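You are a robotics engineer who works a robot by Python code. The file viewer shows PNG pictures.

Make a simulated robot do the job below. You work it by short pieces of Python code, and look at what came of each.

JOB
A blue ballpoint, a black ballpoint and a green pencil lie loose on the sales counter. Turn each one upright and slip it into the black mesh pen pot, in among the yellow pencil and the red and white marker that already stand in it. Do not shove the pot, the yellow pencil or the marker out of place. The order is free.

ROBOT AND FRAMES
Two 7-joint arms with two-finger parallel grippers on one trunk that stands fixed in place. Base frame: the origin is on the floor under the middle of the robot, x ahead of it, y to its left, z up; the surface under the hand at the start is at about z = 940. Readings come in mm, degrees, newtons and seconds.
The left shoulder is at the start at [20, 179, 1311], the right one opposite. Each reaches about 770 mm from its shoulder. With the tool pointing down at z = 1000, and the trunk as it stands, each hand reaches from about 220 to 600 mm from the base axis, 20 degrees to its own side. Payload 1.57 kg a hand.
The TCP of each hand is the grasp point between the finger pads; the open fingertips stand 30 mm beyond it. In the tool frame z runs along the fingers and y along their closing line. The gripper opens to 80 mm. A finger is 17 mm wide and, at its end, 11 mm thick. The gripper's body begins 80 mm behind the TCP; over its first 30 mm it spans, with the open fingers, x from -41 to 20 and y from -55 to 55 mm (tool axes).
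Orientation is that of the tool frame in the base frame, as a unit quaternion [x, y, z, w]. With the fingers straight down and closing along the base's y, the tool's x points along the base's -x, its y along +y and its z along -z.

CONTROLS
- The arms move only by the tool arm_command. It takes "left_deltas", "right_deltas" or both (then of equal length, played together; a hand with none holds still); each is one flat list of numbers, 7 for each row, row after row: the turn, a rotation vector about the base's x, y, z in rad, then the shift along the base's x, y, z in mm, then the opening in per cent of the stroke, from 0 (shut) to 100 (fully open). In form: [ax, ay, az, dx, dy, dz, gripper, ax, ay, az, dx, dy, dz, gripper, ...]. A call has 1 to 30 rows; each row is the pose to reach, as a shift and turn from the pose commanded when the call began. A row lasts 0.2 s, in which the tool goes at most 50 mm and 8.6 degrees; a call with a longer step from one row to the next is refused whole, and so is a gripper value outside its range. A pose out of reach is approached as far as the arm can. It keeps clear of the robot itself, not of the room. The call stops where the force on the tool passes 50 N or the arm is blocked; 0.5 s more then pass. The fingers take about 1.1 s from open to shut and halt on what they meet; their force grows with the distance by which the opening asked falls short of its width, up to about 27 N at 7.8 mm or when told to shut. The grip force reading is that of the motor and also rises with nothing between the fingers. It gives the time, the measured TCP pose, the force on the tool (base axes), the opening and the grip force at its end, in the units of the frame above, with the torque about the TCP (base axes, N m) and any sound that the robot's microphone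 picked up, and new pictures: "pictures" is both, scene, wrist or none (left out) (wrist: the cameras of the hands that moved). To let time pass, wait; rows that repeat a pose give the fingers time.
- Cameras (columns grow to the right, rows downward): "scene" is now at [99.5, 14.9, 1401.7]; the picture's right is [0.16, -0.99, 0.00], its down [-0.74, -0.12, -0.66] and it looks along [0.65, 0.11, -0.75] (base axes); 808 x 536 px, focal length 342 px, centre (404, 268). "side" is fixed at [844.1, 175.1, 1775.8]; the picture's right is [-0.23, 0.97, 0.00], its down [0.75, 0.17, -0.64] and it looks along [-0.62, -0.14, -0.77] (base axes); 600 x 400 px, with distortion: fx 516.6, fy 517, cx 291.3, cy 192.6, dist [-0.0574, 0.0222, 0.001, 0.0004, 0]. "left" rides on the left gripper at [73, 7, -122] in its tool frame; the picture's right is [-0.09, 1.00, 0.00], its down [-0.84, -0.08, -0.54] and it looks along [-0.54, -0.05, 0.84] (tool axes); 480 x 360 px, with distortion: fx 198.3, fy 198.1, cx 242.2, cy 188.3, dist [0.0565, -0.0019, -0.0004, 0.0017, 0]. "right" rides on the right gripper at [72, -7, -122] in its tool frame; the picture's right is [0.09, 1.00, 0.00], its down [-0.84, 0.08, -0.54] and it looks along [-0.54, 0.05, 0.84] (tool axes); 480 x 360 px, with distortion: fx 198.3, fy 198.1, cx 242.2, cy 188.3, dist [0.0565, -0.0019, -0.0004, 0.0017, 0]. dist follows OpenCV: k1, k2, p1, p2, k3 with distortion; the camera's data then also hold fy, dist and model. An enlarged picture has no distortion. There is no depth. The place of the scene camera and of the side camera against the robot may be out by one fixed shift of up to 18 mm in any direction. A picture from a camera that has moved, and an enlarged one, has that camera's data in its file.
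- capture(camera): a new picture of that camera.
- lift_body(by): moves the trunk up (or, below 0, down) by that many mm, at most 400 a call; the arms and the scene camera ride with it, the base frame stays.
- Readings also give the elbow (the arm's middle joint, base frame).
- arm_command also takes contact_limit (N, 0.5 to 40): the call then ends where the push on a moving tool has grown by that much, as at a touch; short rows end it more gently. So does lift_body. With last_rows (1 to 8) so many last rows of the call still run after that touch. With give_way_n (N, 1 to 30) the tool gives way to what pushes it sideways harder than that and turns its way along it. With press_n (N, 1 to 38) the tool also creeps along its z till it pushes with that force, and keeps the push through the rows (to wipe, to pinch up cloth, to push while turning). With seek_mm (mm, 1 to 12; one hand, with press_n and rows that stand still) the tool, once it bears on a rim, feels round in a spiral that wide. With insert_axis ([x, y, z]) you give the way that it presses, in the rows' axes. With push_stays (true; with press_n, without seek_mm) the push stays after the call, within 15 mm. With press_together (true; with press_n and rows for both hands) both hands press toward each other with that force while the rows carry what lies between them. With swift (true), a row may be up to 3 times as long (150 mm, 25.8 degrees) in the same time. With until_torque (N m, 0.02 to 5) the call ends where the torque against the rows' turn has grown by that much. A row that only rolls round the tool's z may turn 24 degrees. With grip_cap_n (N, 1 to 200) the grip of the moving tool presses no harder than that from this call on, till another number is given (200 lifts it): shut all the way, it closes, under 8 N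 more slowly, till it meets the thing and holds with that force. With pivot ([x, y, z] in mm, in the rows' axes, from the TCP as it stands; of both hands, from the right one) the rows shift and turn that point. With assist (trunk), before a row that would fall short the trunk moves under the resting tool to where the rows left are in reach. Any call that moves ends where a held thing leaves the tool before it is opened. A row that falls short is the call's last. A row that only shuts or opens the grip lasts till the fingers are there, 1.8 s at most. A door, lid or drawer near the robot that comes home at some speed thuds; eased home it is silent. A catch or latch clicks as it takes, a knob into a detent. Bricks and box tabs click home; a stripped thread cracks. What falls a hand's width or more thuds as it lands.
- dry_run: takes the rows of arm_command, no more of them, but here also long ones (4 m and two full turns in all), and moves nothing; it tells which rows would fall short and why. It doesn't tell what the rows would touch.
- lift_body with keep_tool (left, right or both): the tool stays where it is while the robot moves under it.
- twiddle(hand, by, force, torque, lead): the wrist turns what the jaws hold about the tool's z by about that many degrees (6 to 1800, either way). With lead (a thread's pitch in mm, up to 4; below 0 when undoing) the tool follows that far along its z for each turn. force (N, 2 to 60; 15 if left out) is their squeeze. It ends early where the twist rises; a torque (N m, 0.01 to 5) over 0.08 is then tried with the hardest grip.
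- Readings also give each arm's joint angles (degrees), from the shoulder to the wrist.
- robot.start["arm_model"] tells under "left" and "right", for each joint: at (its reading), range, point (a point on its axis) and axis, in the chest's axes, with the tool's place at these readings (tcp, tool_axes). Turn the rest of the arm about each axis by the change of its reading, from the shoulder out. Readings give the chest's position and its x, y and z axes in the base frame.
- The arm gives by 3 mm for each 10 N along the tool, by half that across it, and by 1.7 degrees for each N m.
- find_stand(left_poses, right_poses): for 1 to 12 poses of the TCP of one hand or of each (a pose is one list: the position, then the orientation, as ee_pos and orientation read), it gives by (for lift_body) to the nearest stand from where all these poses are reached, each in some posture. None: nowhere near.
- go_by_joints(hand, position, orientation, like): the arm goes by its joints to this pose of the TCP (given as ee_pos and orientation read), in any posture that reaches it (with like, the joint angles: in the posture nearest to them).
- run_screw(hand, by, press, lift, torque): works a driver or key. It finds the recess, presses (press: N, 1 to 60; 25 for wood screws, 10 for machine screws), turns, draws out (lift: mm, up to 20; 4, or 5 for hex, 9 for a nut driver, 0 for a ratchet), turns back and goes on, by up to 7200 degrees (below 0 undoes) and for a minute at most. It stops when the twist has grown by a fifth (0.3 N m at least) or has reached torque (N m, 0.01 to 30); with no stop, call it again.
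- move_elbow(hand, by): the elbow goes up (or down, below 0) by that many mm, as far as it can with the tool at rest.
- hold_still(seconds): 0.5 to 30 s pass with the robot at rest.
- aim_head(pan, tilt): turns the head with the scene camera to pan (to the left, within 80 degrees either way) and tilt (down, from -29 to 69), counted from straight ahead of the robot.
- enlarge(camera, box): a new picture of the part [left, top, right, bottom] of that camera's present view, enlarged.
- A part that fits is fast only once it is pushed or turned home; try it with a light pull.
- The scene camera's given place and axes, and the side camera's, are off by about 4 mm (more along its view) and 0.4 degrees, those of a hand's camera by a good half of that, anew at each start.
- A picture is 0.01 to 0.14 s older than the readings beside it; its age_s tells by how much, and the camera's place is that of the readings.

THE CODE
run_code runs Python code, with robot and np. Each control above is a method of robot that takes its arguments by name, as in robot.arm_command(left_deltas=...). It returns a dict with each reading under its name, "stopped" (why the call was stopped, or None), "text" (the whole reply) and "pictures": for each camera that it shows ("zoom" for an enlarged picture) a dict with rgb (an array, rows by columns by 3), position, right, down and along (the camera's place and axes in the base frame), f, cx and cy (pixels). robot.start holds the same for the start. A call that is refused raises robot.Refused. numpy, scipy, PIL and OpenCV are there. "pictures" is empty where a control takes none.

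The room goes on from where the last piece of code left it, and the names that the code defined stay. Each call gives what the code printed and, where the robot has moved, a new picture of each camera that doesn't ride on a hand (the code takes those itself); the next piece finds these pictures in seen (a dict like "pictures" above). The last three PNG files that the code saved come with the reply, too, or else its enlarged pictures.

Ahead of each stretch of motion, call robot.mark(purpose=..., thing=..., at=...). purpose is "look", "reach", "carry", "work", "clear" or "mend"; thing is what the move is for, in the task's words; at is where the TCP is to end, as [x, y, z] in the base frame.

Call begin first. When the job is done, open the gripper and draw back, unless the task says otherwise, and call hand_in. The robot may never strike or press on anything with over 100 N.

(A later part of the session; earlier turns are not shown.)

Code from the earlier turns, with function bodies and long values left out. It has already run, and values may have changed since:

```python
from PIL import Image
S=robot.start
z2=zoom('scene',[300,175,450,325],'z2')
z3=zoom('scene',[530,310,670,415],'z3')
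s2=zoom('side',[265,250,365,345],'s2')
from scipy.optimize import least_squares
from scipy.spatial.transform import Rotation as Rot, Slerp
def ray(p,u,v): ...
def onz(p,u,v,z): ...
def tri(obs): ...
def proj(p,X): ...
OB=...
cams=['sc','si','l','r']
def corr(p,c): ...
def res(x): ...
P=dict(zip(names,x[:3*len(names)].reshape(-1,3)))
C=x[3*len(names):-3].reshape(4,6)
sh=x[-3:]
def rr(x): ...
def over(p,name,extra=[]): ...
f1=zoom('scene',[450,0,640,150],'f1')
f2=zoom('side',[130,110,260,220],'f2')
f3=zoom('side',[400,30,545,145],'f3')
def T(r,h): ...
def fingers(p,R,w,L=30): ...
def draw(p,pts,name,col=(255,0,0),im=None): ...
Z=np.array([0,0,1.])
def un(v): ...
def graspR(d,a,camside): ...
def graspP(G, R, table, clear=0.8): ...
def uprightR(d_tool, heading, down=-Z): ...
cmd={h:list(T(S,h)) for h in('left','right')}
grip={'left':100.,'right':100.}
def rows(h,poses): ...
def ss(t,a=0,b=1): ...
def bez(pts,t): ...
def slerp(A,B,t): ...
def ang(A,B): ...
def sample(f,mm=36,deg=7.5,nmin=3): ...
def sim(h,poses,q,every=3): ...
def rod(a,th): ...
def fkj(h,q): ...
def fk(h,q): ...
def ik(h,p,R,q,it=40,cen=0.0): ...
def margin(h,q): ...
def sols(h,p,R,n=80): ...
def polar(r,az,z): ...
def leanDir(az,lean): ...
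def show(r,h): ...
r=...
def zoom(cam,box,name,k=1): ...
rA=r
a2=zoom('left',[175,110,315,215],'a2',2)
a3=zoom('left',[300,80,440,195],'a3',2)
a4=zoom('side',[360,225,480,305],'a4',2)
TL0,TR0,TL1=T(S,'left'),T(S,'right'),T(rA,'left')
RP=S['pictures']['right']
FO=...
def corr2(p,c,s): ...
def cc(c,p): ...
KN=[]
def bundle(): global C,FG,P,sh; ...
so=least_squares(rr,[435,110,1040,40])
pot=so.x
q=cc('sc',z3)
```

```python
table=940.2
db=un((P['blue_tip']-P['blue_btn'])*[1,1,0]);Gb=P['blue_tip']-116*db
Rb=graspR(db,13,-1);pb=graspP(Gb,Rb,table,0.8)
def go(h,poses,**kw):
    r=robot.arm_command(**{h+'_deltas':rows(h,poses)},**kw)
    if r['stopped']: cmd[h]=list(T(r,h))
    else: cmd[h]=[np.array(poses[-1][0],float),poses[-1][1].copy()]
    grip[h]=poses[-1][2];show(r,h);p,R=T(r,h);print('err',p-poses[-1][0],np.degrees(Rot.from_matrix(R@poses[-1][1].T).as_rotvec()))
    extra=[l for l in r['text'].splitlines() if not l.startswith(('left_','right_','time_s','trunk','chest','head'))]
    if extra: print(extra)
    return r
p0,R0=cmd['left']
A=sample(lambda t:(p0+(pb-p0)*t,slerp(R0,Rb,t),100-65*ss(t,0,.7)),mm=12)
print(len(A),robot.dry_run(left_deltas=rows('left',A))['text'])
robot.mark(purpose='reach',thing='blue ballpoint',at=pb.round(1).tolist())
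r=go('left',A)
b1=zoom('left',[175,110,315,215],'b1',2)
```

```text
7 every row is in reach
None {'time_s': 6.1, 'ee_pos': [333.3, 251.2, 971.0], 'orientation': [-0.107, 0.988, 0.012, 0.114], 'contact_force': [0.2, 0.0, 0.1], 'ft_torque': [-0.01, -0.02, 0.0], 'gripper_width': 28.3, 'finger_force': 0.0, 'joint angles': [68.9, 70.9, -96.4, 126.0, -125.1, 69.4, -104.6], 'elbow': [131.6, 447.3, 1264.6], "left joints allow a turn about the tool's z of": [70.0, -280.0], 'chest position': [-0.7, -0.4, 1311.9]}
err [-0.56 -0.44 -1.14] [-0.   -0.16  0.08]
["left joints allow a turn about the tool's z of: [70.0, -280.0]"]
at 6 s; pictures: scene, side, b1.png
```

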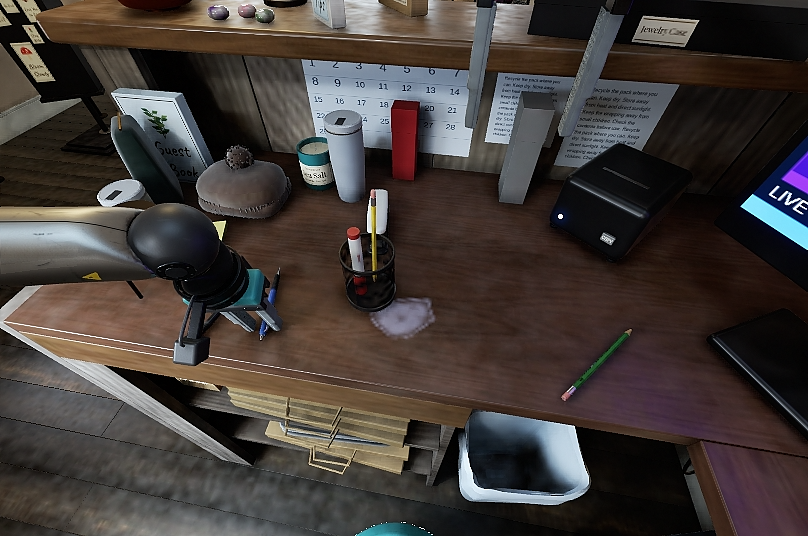

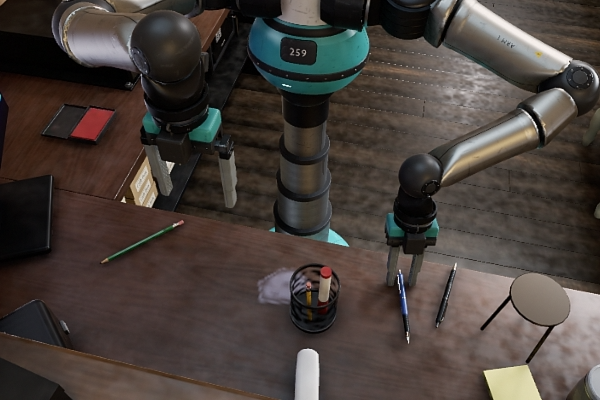

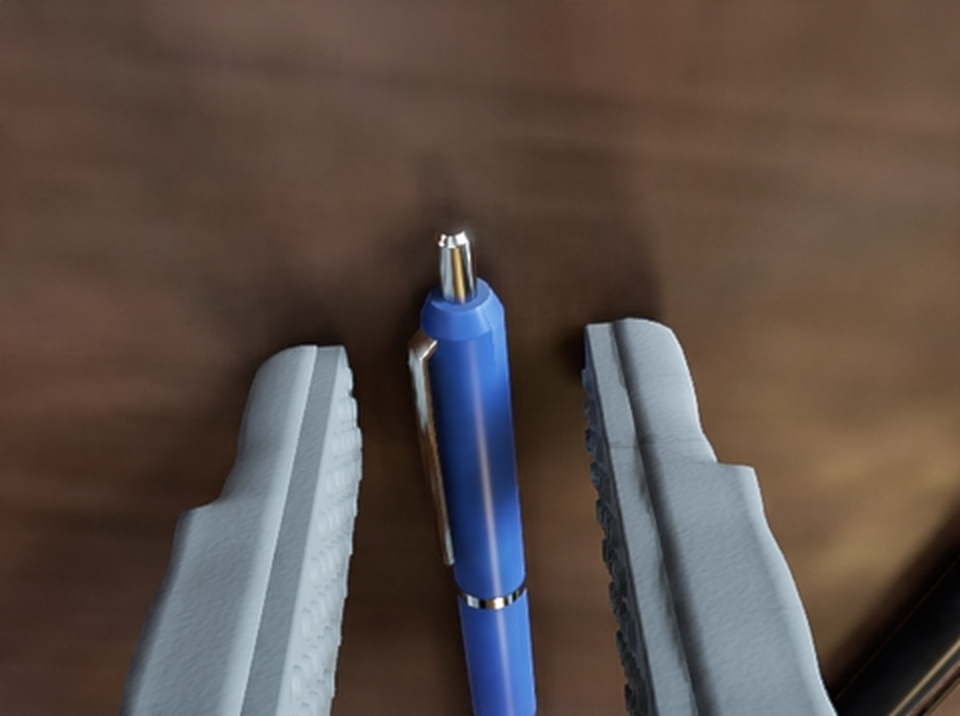

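```python
OB['blue_btn'].append(('l',b1,453,241));bundle()
p,R=T(r,'left');print('btn in tool',R.T@(P['blue_btn']-p),'tip',R.T@(P['blue_tip']-p))
low=(p+R@[8,0,30])[2];print('low corner',low)
if P['blue_btn'][2]-low>3.5:
    r=go('left',[(pb,Rb,0)])
    b2=zoom('left',[175,120,315,250],'b2',2)
```

```text
blue_tip [453.84 277.77 944.76] [0.41 0.36 0.67]
blue_btn [315.23 247.69 946.13] [0.36 0.31 0.69]
black_tip [276.11 350.   945.25] [0.43 0.46 0.85]
black_btn [414.96 322.41 944.69] [0.41 0.39 0.68]
green_tip [ 429.76 -300.82  944.26] [0.63 0.9  1.21]
green_end [ 301.4  -181.85  944.71] [0.58 0.64 1.16]
green_cone [ 418.25 -289.42  944.83] [0.62 0.87 1.2 ]
marker_top [ 428.85  123.88 1078.74] [0.38 0.37 0.71]
yellow_top [ 476.06  105.15 1113.33] [0.4  0.37 0.67]
yellow_tip [451.57 107.36 941.32] [0.52 0.42 0.93]
[[ 2.04 -0.11  1.99 -0.16  0.34 -0.36]
 [ 1.27 -0.55  0.46 -0.08 -0.05 -0.11]
 [ 0.59 -1.88 -5.5   0.2  -0.19 -0.12]
 [-1.91  1.95  5.89  0.12  0.2  -0.17]] [  1.41 -10.36  -3.81] [30.18  7.98  0.79] 37.23410827272929 148 2.6761577856440093
btn in tool [23.58  0.46 20.02] tip [-114.22    0.17   53.65]
low corner 939.9665015543607
None {'time_s': 6.9, 'ee_pos': [333.1, 251.3, 970.8], 'orientation': [-0.107, 0.988, 0.012, 0.114], 'contact_force': [-0.2, -0.2, -0.2], 'mean force': [0.03, -0.22, 0.06], 'ft_torque': [0.04, -0.01, -0.01], 'gripper_width': 10.7, 'finger_force': 26.6, 'joint angles': [68.9, 70.9, -96.4, 126.0, -125.2, 69.4, -104.5], 'elbow': [131.6, 447.3, 1264.6], "left joints allow a turn about the tool's z of": [70.0, -280.0], 'chest position': [-0.8, -0.4, 1311.9]}
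err [-0.76 -0.34 -1.34] [-0.   -0.16  0.08]
["left joints allow a turn about the tool's z of: [70.0, -280.0]"]
at 7 s; pictures: scene, side, b2.png
```

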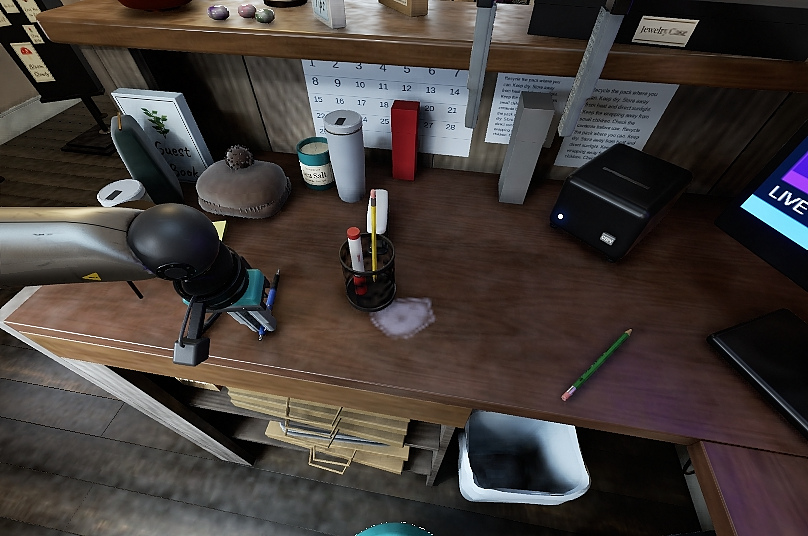

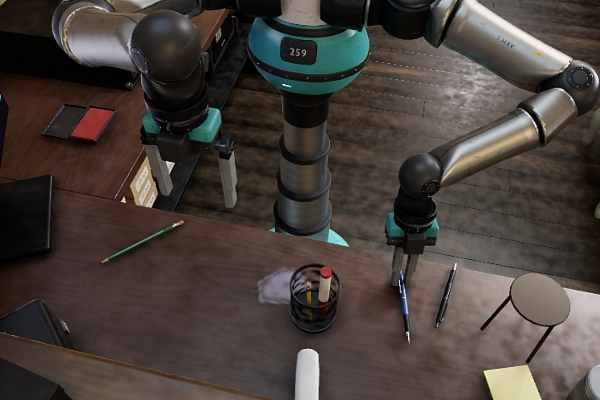

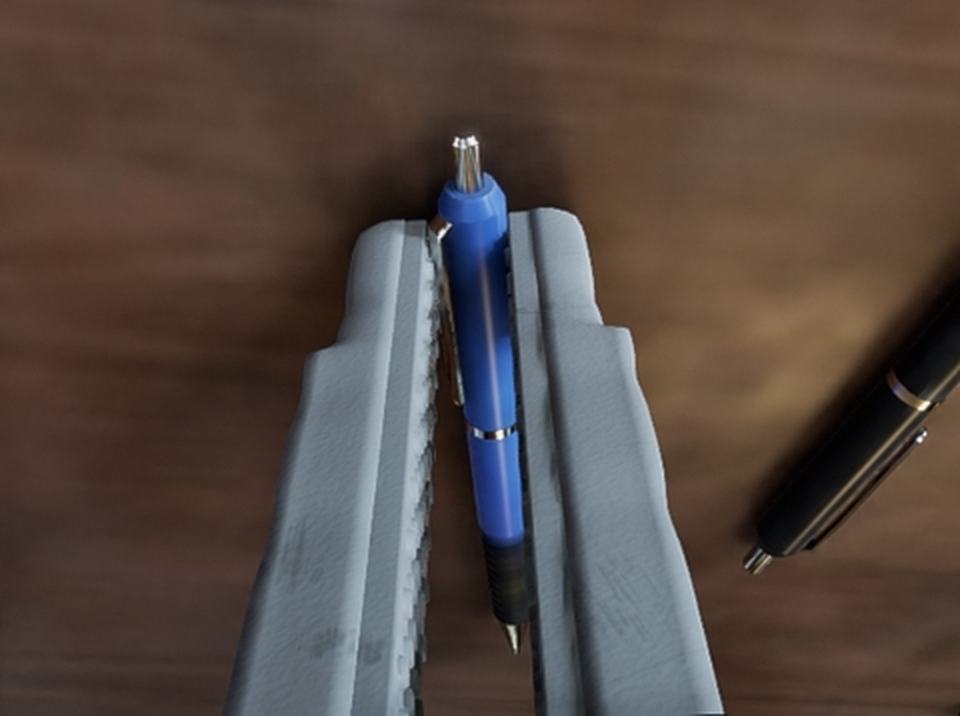

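```python
p,R=T(r,'left');tipT=R.T@(P['blue_tip']-p);topT=R.T@(P['blue_btn']-p);tipT[1]=topT[1]=0.7;dT=un(tipT-topT)
def seg(a,b,n=40): return np.linspace(a,b,n)
OBS={'marker':(seg(P['marker_top']*[1,1,0]+[0,0,943],P['marker_top']-[0,0,3],70),9),'yellow':(seg(P['yellow_tip'],P['yellow_top'],90),3.7)}
def potdist(X):
    rr_=np.linalg.norm(X[:,:2]-pot[:2],axis=1);return np.hypot(rr_-pot[3],np.maximum(0,X[:,2]-pot[2]))-2
def handpts(w):
    pts=[[x,s*(w/2+t),z] for s in(-1,1) for x in(-8.5,0,8.5) for z in np.linspace(-80,30,34) for t in (0,5.5,11 if z>3 else 15)]
    pts+=[[x,y,z] for x in np.linspace(-41,20,5) for y in np.linspace(-58,58,9) for z in(-80,-110,-140)]+[[73+a,b,-122+c] for a in(-22,22) for b in(-28,28) for c in (-22,22)]
    return np.array(pts)
def clear(poses,tipT=None,topT=None,rad=5.3,w=11):
    best={}
    dense=[(a[0]+(b[0]-a[0])*t,slerp(a[1],b[1],t),b[2],i) for i,(a,b) in enumerate(zip([poses[0]]+poses,poses)) for t in(.25,.5,.75,1)]
    for p,R,g,i in dense:
        sets=[('hand',p+handpts(max(w,g*.8))@R.T,0)]
        if tipT is not None: sets.append(('pen',p+seg(tipT,topT,60)@R.T,rad))
        for nm,X,r0 in sets:
            ds={k:np.linalg.norm(X[:,None]-o[None],axis=2).min()-ro-r0 for k,(o,ro) in OBS.items()}
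            ds['pot']=potdist(X).min()-r0;ds['table']=X[:,2].min()-table
            ds['stool']=np.hypot(np.maximum(0,np.linalg.norm(X[:,:2]-[398,448],axis=1)-52),np.maximum(0,X[:,2]-1077)).min()-r0
            for k,d in ds.items():
                if d<best.get(nm+'-'+k,(1e9,))[0]: best[nm+'-'+k]=(round(float(d),1),i)
    print(best)
Ru=uprightR(dT,-52);tu=polar(20,242,1052);pu=tu-Ru@tipT
D=sample(lambda t:(bez([pb,pb+[0,0,190],pu+[-70,-10,60],pu+[0,0,30],pu],t),slerp(Rb,Ru,ss(t,.03,.8)),0),mm=30,deg=8)
for p,R,g in D[::2]: print(p.round(0),(p+R@tipT).round(0))
clear(D,tipT,topT)
Rf=uprightR(dT,-42,leanDir(240,8));pf=polar(17,240,944)-Rf@tipT
E=sample(lambda t:(tu+(polar(17,240,944)-tu)*t-slerp(Ru,Rf,t)@tipT,slerp(Ru,Rf,t),0),mm=15)
clear(E,tipT,topT);clear(E[-1:],w=19)
print(len(D),robot.dry_run(left_deltas=rows('left',(D+E[1::3]+E[-1:])[-30:]))['text'])
```

```text
[334. 251. 982.] [454. 278. 955.]
[ 334.  246. 1029.] [ 454.  275. 1001.]
[ 336.  230. 1084.] [ 450.  269. 1046.]
[ 339.  212. 1122.] [ 442.  260. 1068.]
[ 343.  195. 1147.] [ 432.  249. 1076.]
[ 347.  180. 1165.] [ 422.  233. 1078.]
[ 352.  165. 1179.] [ 412.  212. 1078.]
[ 359.  152. 1189.] [ 404.  188. 1077.]
[ 366.  140. 1197.] [ 398.  159. 1076.]
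[ 376.  128. 1201.] [ 397.  129. 1077.]
[ 393.  115. 1198.] [ 408.   95. 1074.]
[ 408.  112. 1176.] [ 423.   92. 1052.]
{'hand-marker': (79.4, 22), 'hand-yellow': (57.0, 22), 'hand-pot': (77.6, 0), 'hand-table': (10.4, 0), 'hand-stool': (93.9, 0), 'pen-marker': (16.2, 19), 'pen-yellow': (37.1, 22), 'pen-pot': (19.1, 22), 'pen-table': (15.1, 0), 'pen-stool': (120.4, 0)}
{'hand-marker': (9.9, 7), 'hand-yellow': (36.3, 9), 'hand-pot': (14.1, 9), 'hand-table': (101.2, 9), 'hand-stool': (158.6, 4), 'pen-marker': (15.5, 9), 'pen-yellow': (21.5, 9), 'pen-pot': (2.5, 9), 'pen-table': (3.8, 9), 'pen-stool': (297.2, 9)}
{'hand-marker': (8.6, 0), 'hand-yellow': (32.9, 0), 'hand-pot': (14.1, 0), 'hand-table': (101.2, 0), 'hand-stool': (170.3, 0)}
23 every row is in reach
at 7 s; pictures: scene, side
```

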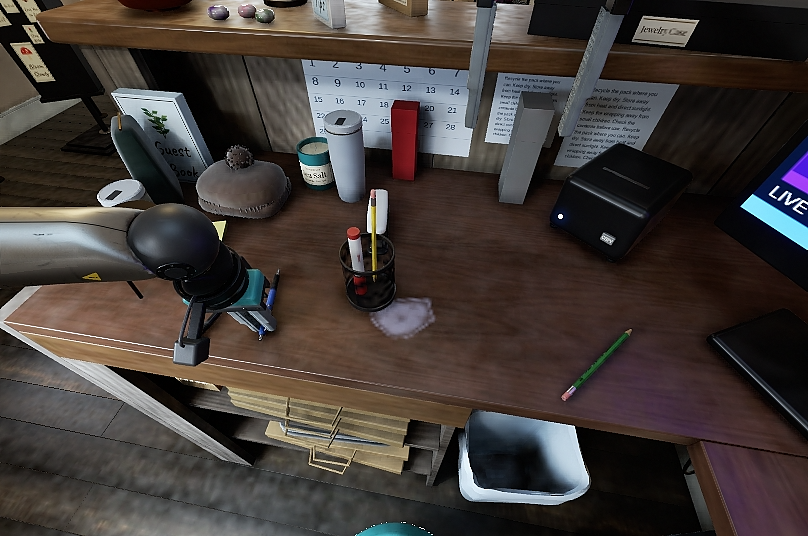

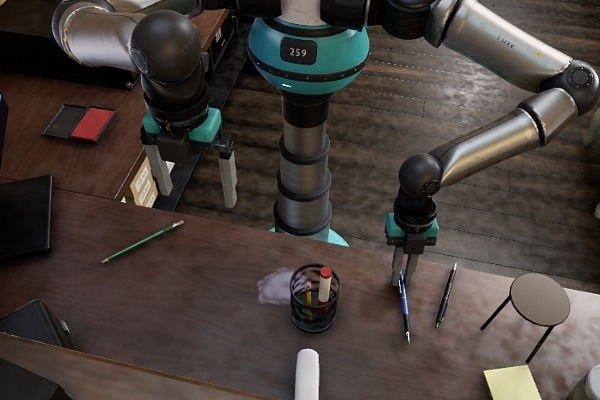

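```python
tu=polar(20,242,1056);pu=tu-Ru@tipT
D=sample(lambda t:(bez([pb,pb+[0,0,190],pu+[-55,10,85],pu+[0,0,50],pu],t),slerp(Rb,Ru,ss(t,.03,.8)),0),mm=30,deg=8)
clear(D,tipT,topT)
dr=robot.dry_run(left_deltas=rows('left',D))['text'];print(len(D),dr)
if 'every row' in dr:
    robot.mark(purpose='carry',thing='blue ballpoint',at=pf.round(1).tolist())
    r=go('left',D)
    p,R=T(r,'left')
    def box(cam,c,pts,m=12):
        pic=robot.capture(camera=cam)['pictures'][cam];uv=proj(cc(c,pic),np.array(pts));H,W=pic['rgb'].shape[:2]
        return [int(max(0,uv[:,0].min()-m)),int(max(0,uv[:,1].min()-m)),int(min(W,uv[:,0].max()+m)),int(min(H,uv[:,1].max()+m))]
    def look(pts,which=(('scene','sc'),('side','si'),('right','r')),m=14):
        out={}
        for cam,c in which:
            z=zoom(cam,box(cam,c,list(pts)+[polar(42,a,zz) for a in range(0,360,45) for zz in(940,1036)],m),'v_'+c,2)
            out[c]=cc(c,z);print(c,proj(out[c],np.array(pts)).round(0).tolist())
        return out
    V=look([p+R@tipT,p+R@topT])
```

```text
{'hand-marker': (83.3, 22), 'hand-yellow': (60.2, 22), 'hand-pot': (77.7, 0), 'hand-table': (10.6, 0), 'hand-stool': (93.9, 0), 'pen-marker': (16.2, 20), 'pen-yellow': (37.6, 22), 'pen-pot': (22.0, 22), 'pen-table': (15.4, 0), 'pen-stool': (120.4, 0)}
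23 every row is in reach
None {'time_s': 12.0, 'ee_pos': [409.1, 111.1, 1179.1], 'orientation': [0.707, -0.347, 0.555, 0.269], 'contact_force': [-0.1, 0.9, 0.6], 'ft_torque': [-0.02, 0.03, 0.01], 'gripper_width': 8.9, 'finger_force': 26.8, 'joint angles': [74.9, 79.3, -92.5, 129.3, -90.8, 2.4, -12.9], 'elbow': [100.9, 459.7, 1291.5], "left joints allow a turn about the tool's z of": [230.0, -360.0], 'chest position': [-0.3, -0.5, 1313.5]}
err [ 0.71 -0.41 -0.75] [ 0.29 -0.12 -0.07]
["left joints allow a turn about the tool's z of: [230.0, -360.0]"]
sc [[863.0, 619.0], [827.0, 84.0]]
si [[553.0, 371.0], [563.0, 78.0]]
r [[391.0, 361.0], [867.0, 589.0]]
at 12 s; pictures: scene, side, v_sc.png, v_si.png, v_r.png
```

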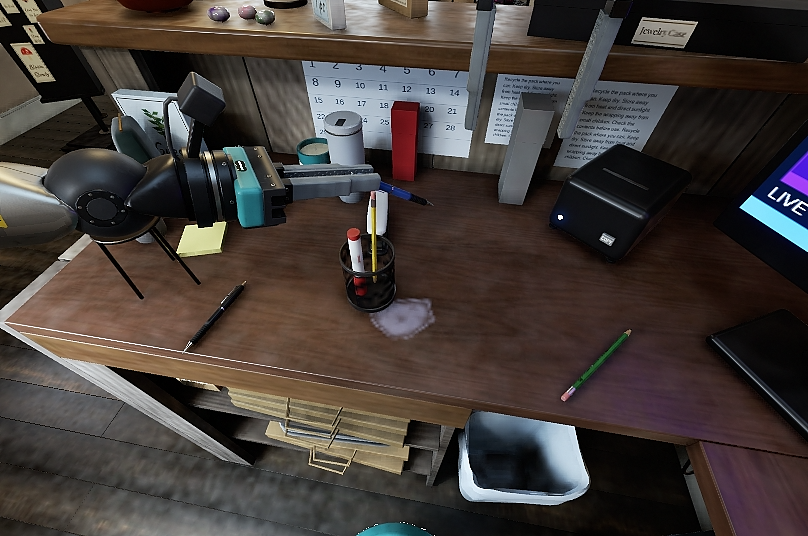

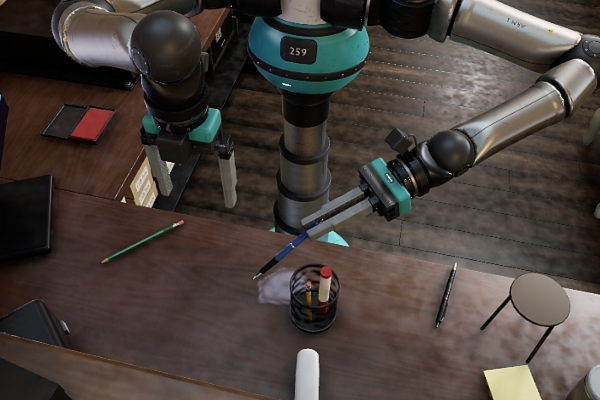

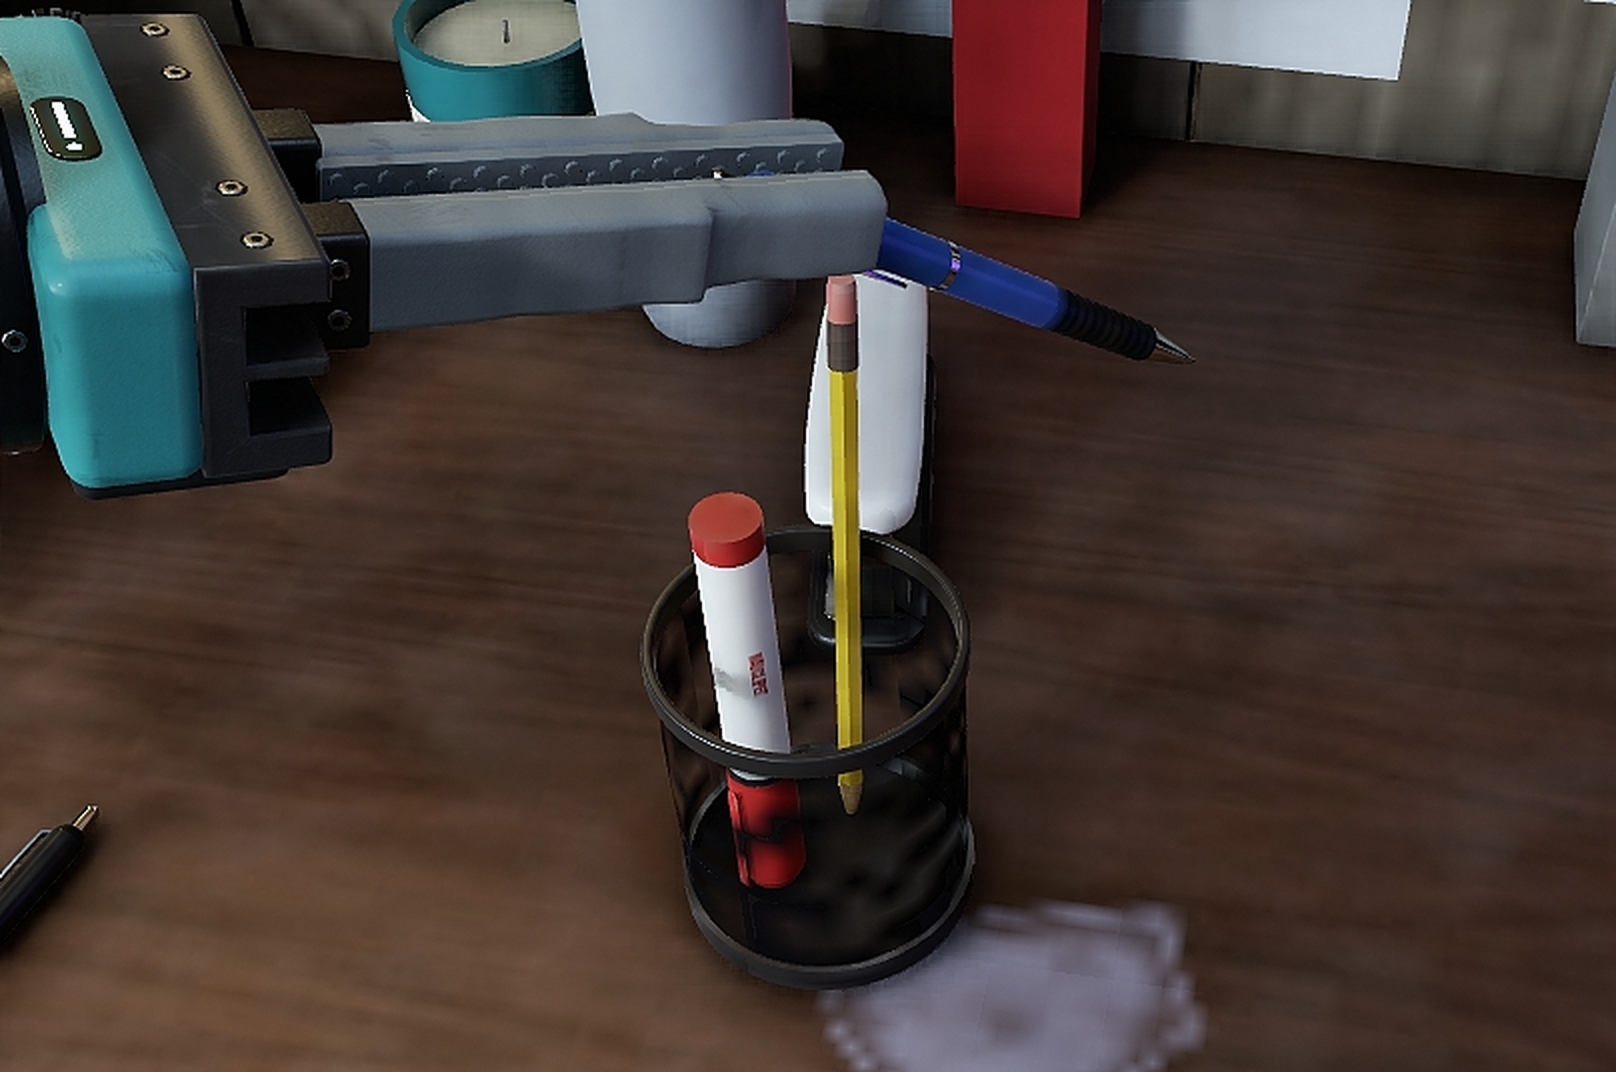

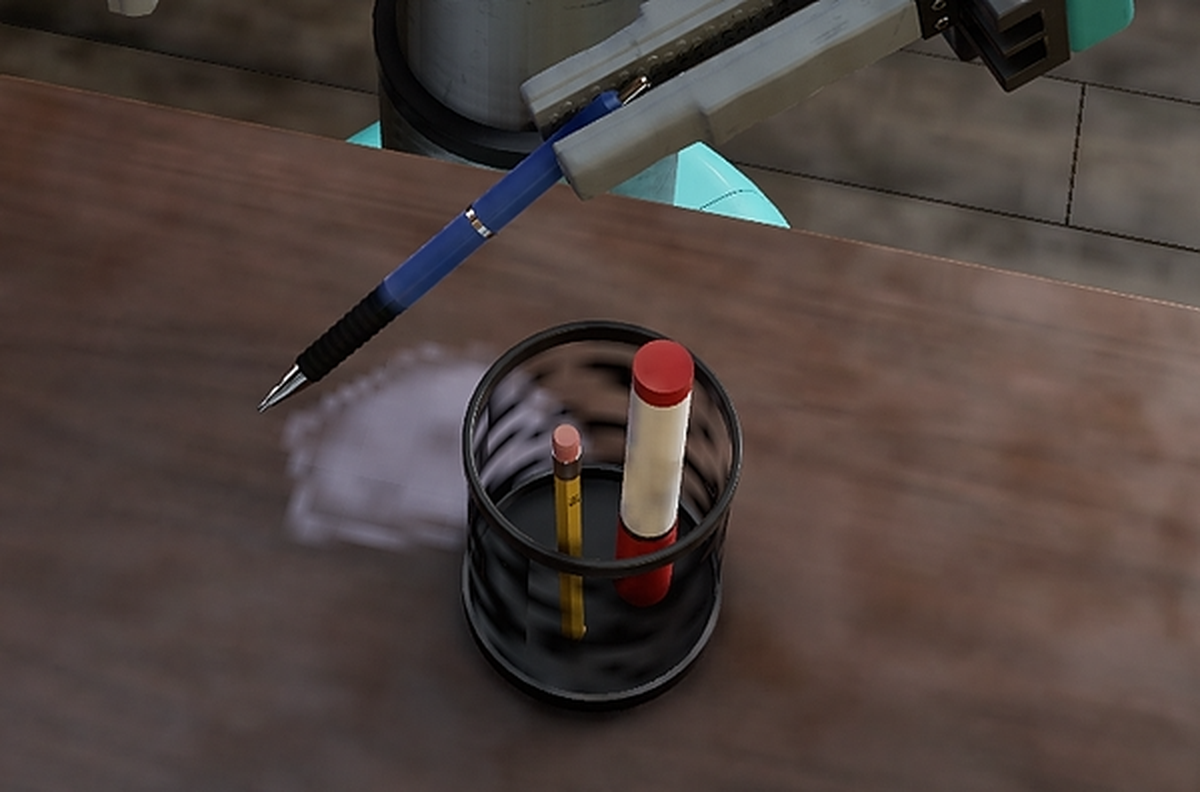

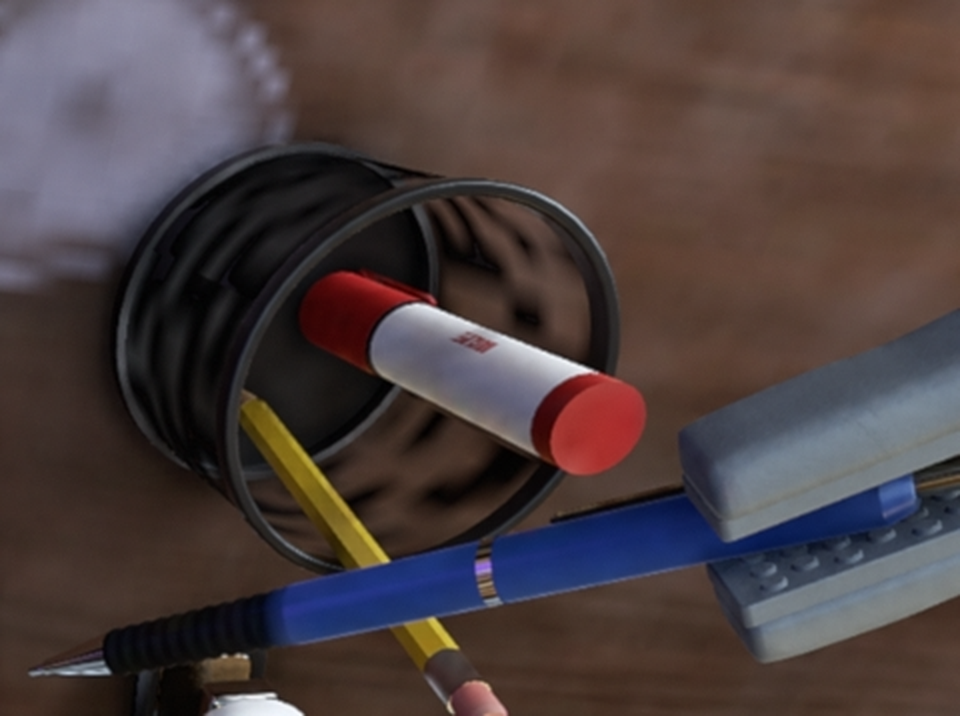

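```python
tip,e=tri([(V['sc'],1196,361),(V['si'],259,411),(V['r'],28,673)]);print(tip,e)
ring,e=tri([(V['sc'],946,264),(V['si'],478,222),(V['r'],489,573)]);print(ring,e)
btn,e=tri([(V['sc'],716,176),(V['si'],645,81)]);print(btn,e)
p,R=T(r,'left')
for X in(tip,ring,btn): print(R.T@(X-p))
tipT=R.T@(tip-p);dT=un(R.T@(tip-ring));topT=tipT-142*dT;print(dT,np.degrees(np.arccos(dT[2])),topT)
c1=zoom('left',[175,90,315,250],'c1',2)
```

```text
[ 479.63   21.51 1098.48] [0.2, 0.3, 0.1]
[ 439.15   72.79 1148.45] [0.2, 0.1, 0.2]
[ 410.44  109.94 1183.95] [0.1, 0.1]
[-50.93  -0.17 130.02]
[-18.08  -0.    54.62]
[ 5.12 -0.37  0.53]
[-0.4  -0.    0.92] 23.54201883492599 [ 5.78  0.12 -0.16]
at 12 s; pictures: c1.png
```

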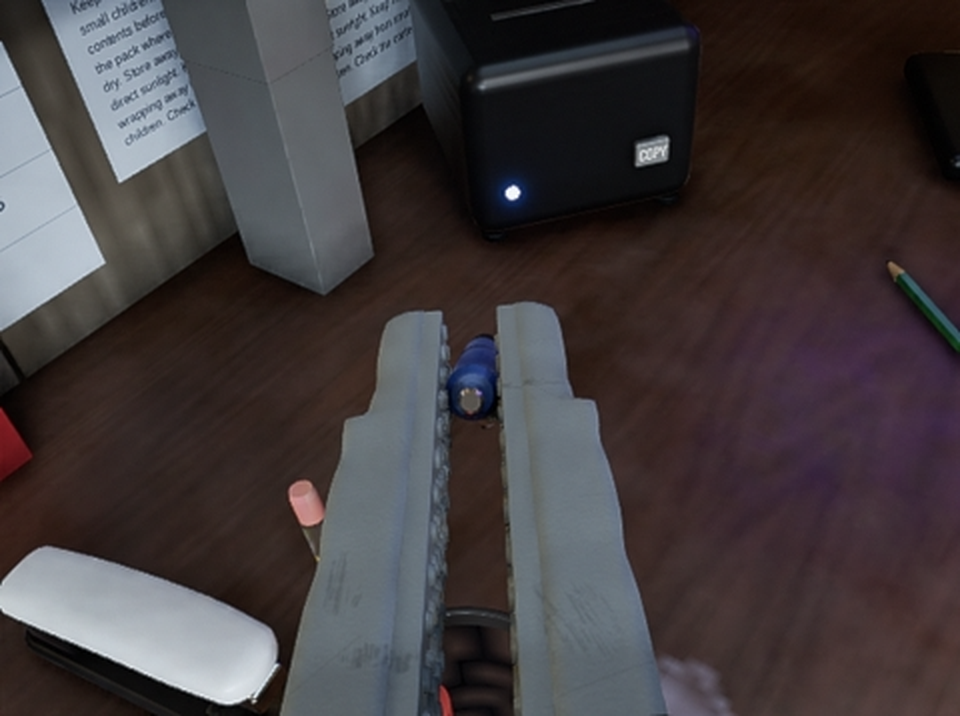

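```python
p0,R0=cmd['left'];t0=p0+R0@tipT
Ru=uprightR(dT,-42);tu=polar(20,242,1052);pu=tu-Ru@tipT
def bytip(tp,R,g=0): return (tp-R@tipT,R,g)
D=sample(lambda t:(p0+(pu-p0)*t+Z*12*np.sin(np.pi*t),slerp(R0,Ru,t),0),mm=20,deg=7)
clear(D,tipT,topT)
Rf=uprightR(dT,-36,leanDir(240,8));tf=polar(17,240,944);pf=tf-Rf@tipT
E=sample(lambda t:bytip(tu+(tf-tu)*t,slerp(Ru,Rf,t)),mm=15)
clear(E,tipT,topT);clear(E[-1:],w=19)
dr=robot.dry_run(left_deltas=rows('left',D+E))['text'];print(len(D),dr)
if 'every row' in dr:
    robot.mark(purpose='mend',thing='blue ballpoint',at=pu.round(1).tolist())
    r=go('left',D);p,R=T(r,'left');V=look([p+R@tipT,p+R@(tipT-82.2*dT),p+R@topT])
```

```text
{'hand-marker': (78.2, 9), 'hand-yellow': (59.2, 9), 'hand-pot': (124.5, 9), 'hand-table': (220.4, 9), 'hand-stool': (172.5, 0), 'pen-marker': (18.6, 9), 'pen-yellow': (33.4, 7), 'pen-pot': (18.2, 7), 'pen-table': (111.8, 9), 'pen-stool': (300.1, 9)}
{'hand-marker': (17.0, 9), 'hand-yellow': (33.3, 9), 'hand-pot': (14.3, 9), 'hand-table': (109.2, 9), 'hand-stool': (245.6, 9), 'pen-marker': (15.5, 9), 'pen-yellow': (21.5, 9), 'pen-pot': (2.5, 9), 'pen-table': (3.8, 9), 'pen-stool': (297.2, 9)}
{'hand-marker': (13.3, 0), 'hand-yellow': (29.7, 0), 'hand-pot': (14.2, 0), 'hand-table': (108.6, 0), 'hand-stool': (245.6, 0)}
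10 every row is in reach
None {'time_s': 14.5, 'ee_pos': [418.3, 95.8, 1192.2], 'orientation': [0.915, -0.348, 0.191, 0.074], 'contact_force': [0.9, -0.6, 0.7], 'ft_torque': [-0.03, -0.01, 0.0], 'gripper_width': 8.9, 'finger_force': 27.4, 'joint angles': [96.9, 50.2, -83.9, 116.2, -90.9, 76.7, 25.7], 'elbow': [225.5, 385.3, 1340.0], "left joints allow a turn about the tool's z of": [190.0, -140.0], 'chest position': [-0.4, -0.4, 1313.6]}
err [-1.    0.72  0.66] [-0.08 -0.05  0.06]
["left joints allow a turn about the tool's z of: [190.0, -140.0]"]
sc [[862.0, 624.0], [840.0, 345.0], [820.0, 84.0]]
si [[555.0, 371.0], [562.0, 212.0], [569.0, 79.0]]
r [[390.0, 349.0], [608.0, 450.0], [868.0, 571.0]]
at 14 s; pictures: scene, side, v_sc.png, v_si.png, v_r.png
```

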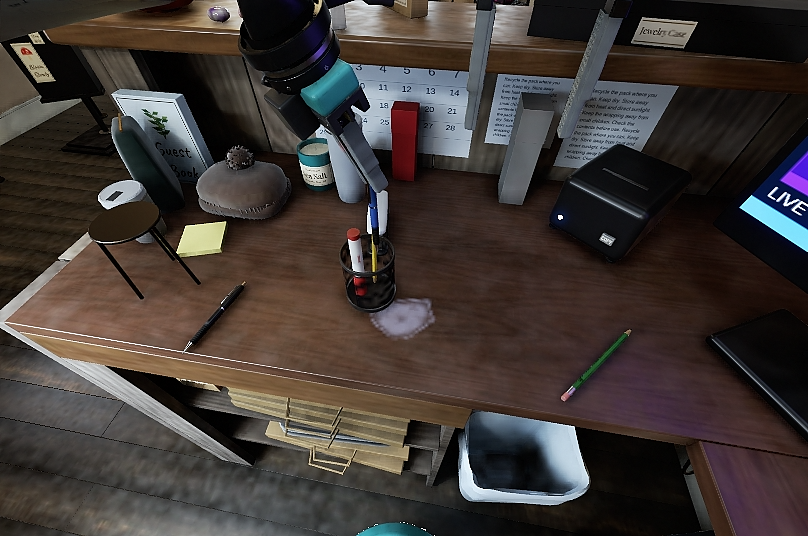

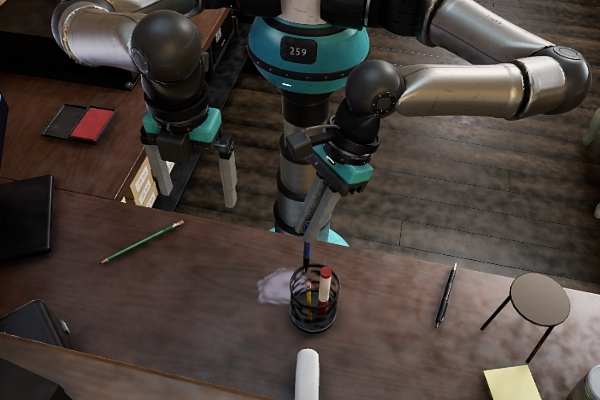

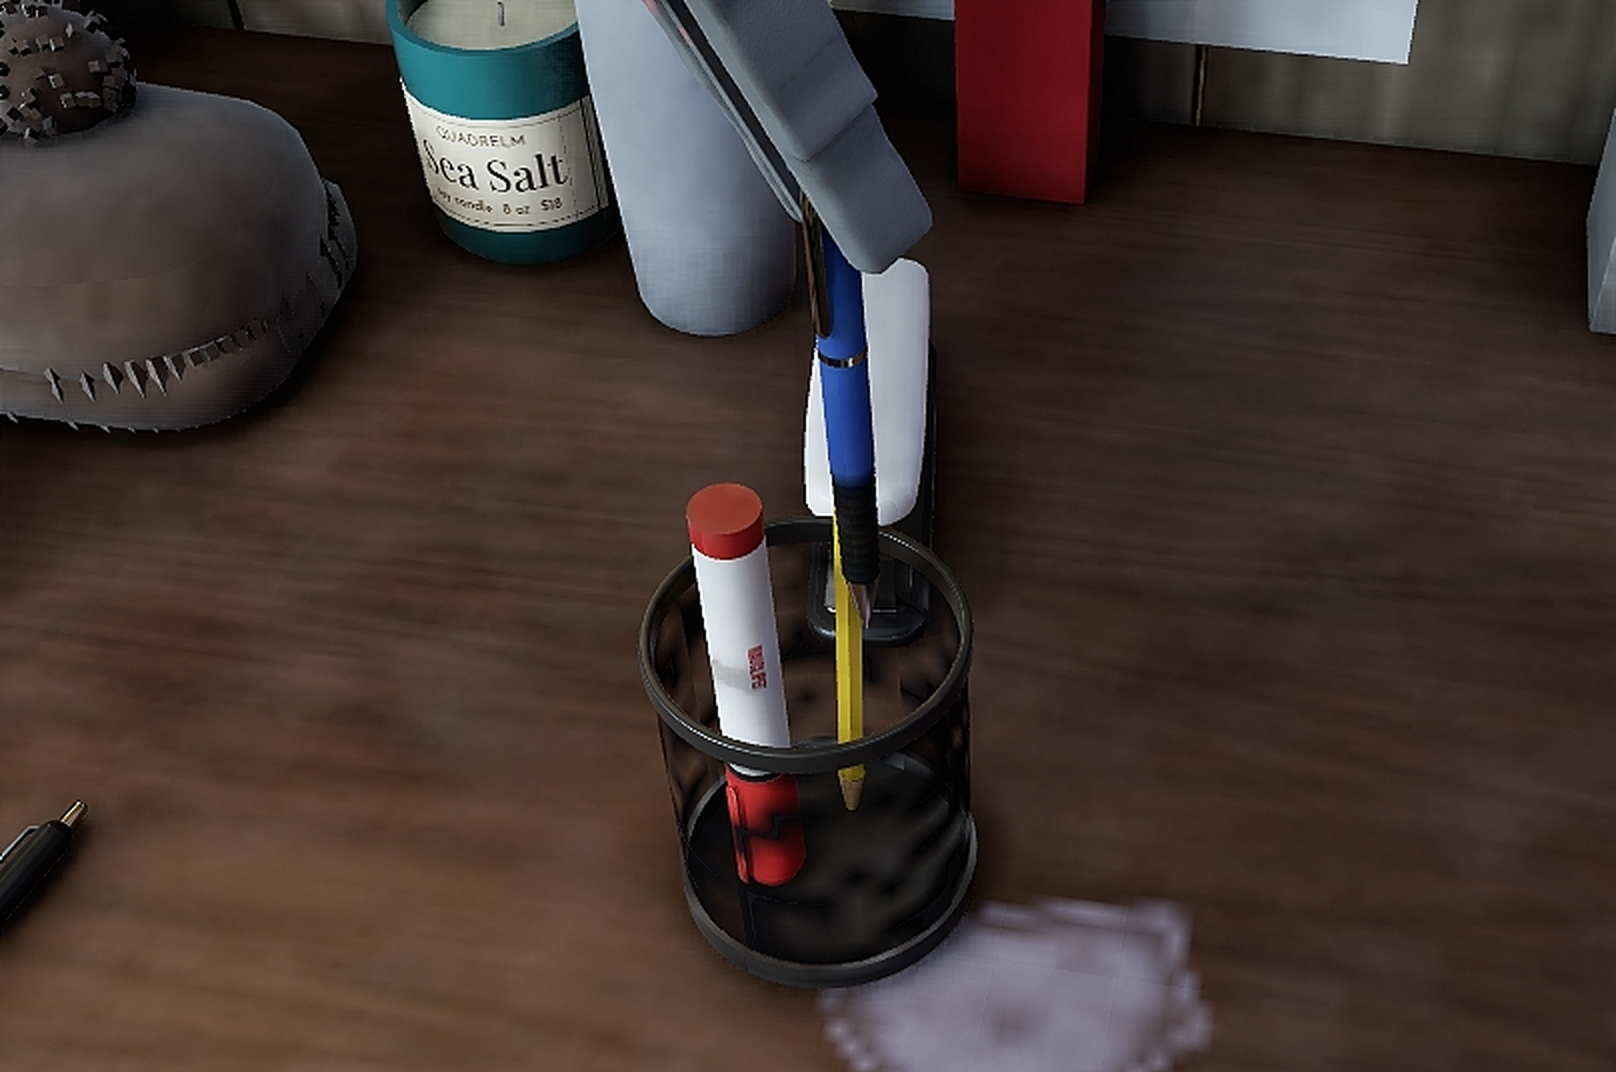

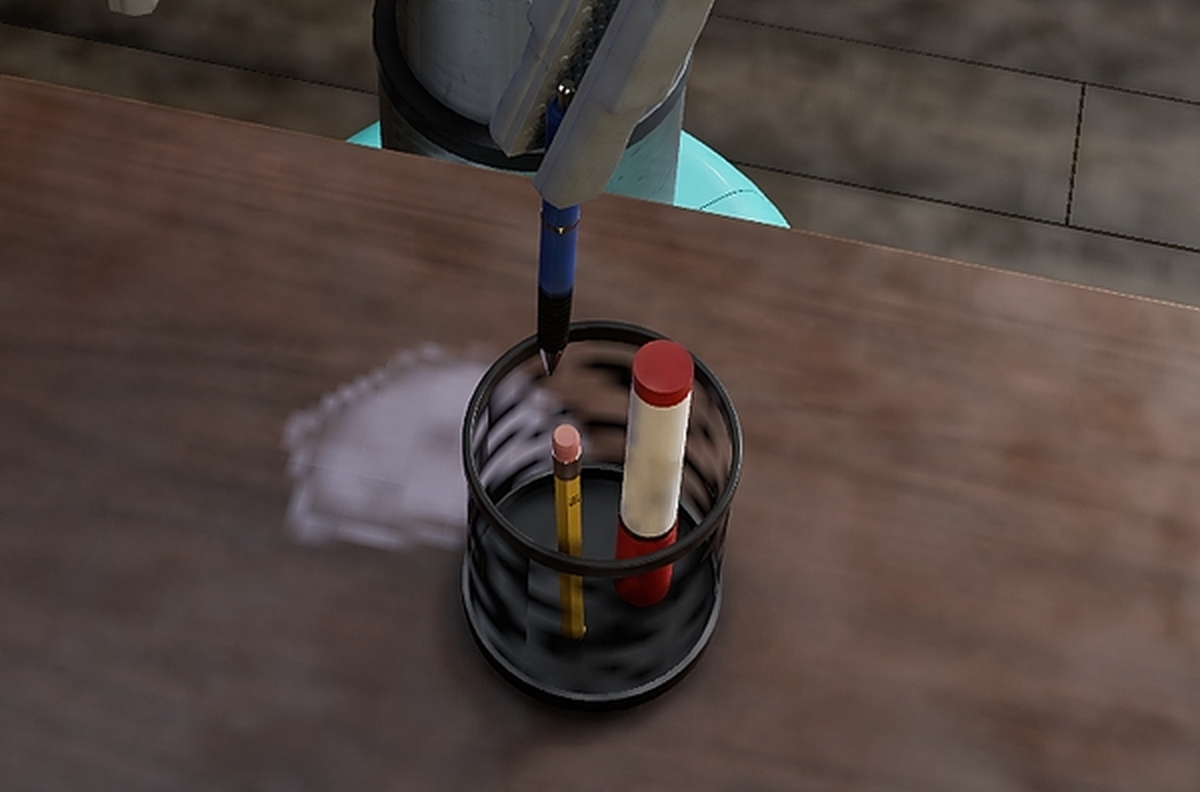

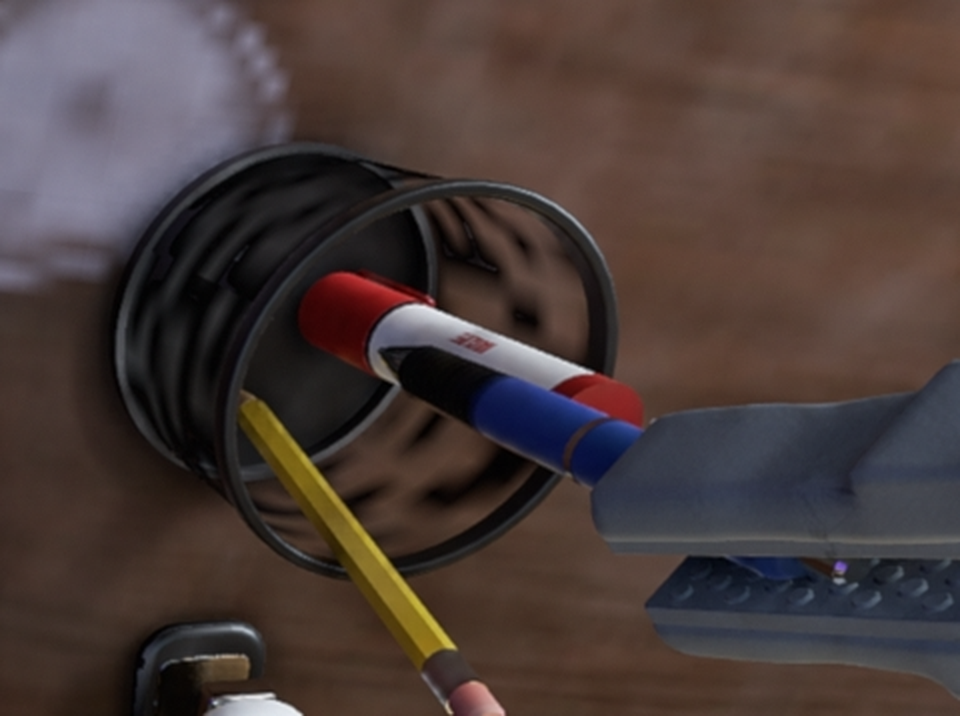

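```python
tip,e=tri([(V['sc'],867,630),(V['si'],550,376),(V['r'],380,351)]);print(tip,e)
btn,e=tri([(V['si'],567,89),(V['r'],840,571)]);print(btn,e)
p,R=T(r,'left');tipT=R.T@(tip-p);topT=R.T@(btn-p);dT=un(tipT-topT);print(tipT,topT,np.linalg.norm(tip-btn))
p0,R0=cmd['left'];tu=p0+R0@tipT
Rf=uprightR(dT,-38,leanDir(243,8));tf=polar(17.5,243,944.5);pf=tf-Rf@tipT
E=sample(lambda t:bytip(tu+(tf-tu)*t,slerp(R0,Rf,t)),mm=14)
clear(E,tipT,topT)
dr=robot.dry_run(left_deltas=rows('left',E))['text'];print(len(E),dr)
if 'every row' in dr:
    robot.mark(purpose='carry',thing='blue ballpoint',at=pf.round(1).tolist())
    r=go('left',E);p,R=T(r,'left');V=look([p+R@tipT,p+R@(tipT-82.2*dT),p+R@topT])
```

```text
[ 422.94   91.04 1050.39] [0.2, 0.2, 0.3]
[ 423.1    91.88 1191.36] [0.3, 0.3]
[-50.78   0.12 132.57] [ 5.33 -0.26  3.26] 140.9675617609742
{'hand-marker': (18.4, 9), 'hand-yellow': (34.4, 6), 'hand-pot': (17.1, 9), 'hand-table': (111.9, 9), 'hand-stool': (247.3, 9), 'pen-marker': (16.3, 9), 'pen-yellow': (21.5, 9), 'pen-pot': (2.1, 9), 'pen-table': (4.3, 9), 'pen-stool': (298.1, 9)}
10 every row is in reach
None {'time_s': 17.0, 'ee_pos': [410.1, 78.9, 1084.8], 'orientation': [0.921, -0.335, 0.201, -0.002], 'contact_force': [0.5, 0.3, 0.2], 'ft_torque': [0.02, -0.01, 0.02], 'gripper_width': 8.9, 'finger_force': 27.1, 'joint angles': [86.4, 44.3, -93.3, 121.6, -115.4, 74.6, 41.0], 'elbow': [247.4, 362.3, 1298.5], "left joints allow a turn about the tool's z of": [230.0, -160.0], 'chest position': [-0.3, -0.6, 1313.6]}
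err [-0.48 -0.7  -0.28] [-0.02  0.06 -0.07]
["left joints allow a turn about the tool's z of: [230.0, -160.0]"]
sc [[929.0, 772.0], [964.0, 479.0], [996.0, 216.0]]
si [[530.0, 468.0], [498.0, 267.0], [472.0, 105.0]]
r [[330.0, 271.0], [418.0, 301.0], [510.0, 331.0]]
at 17 s; pictures: scene, side, v_sc.png, v_si.png, v_r.png
```

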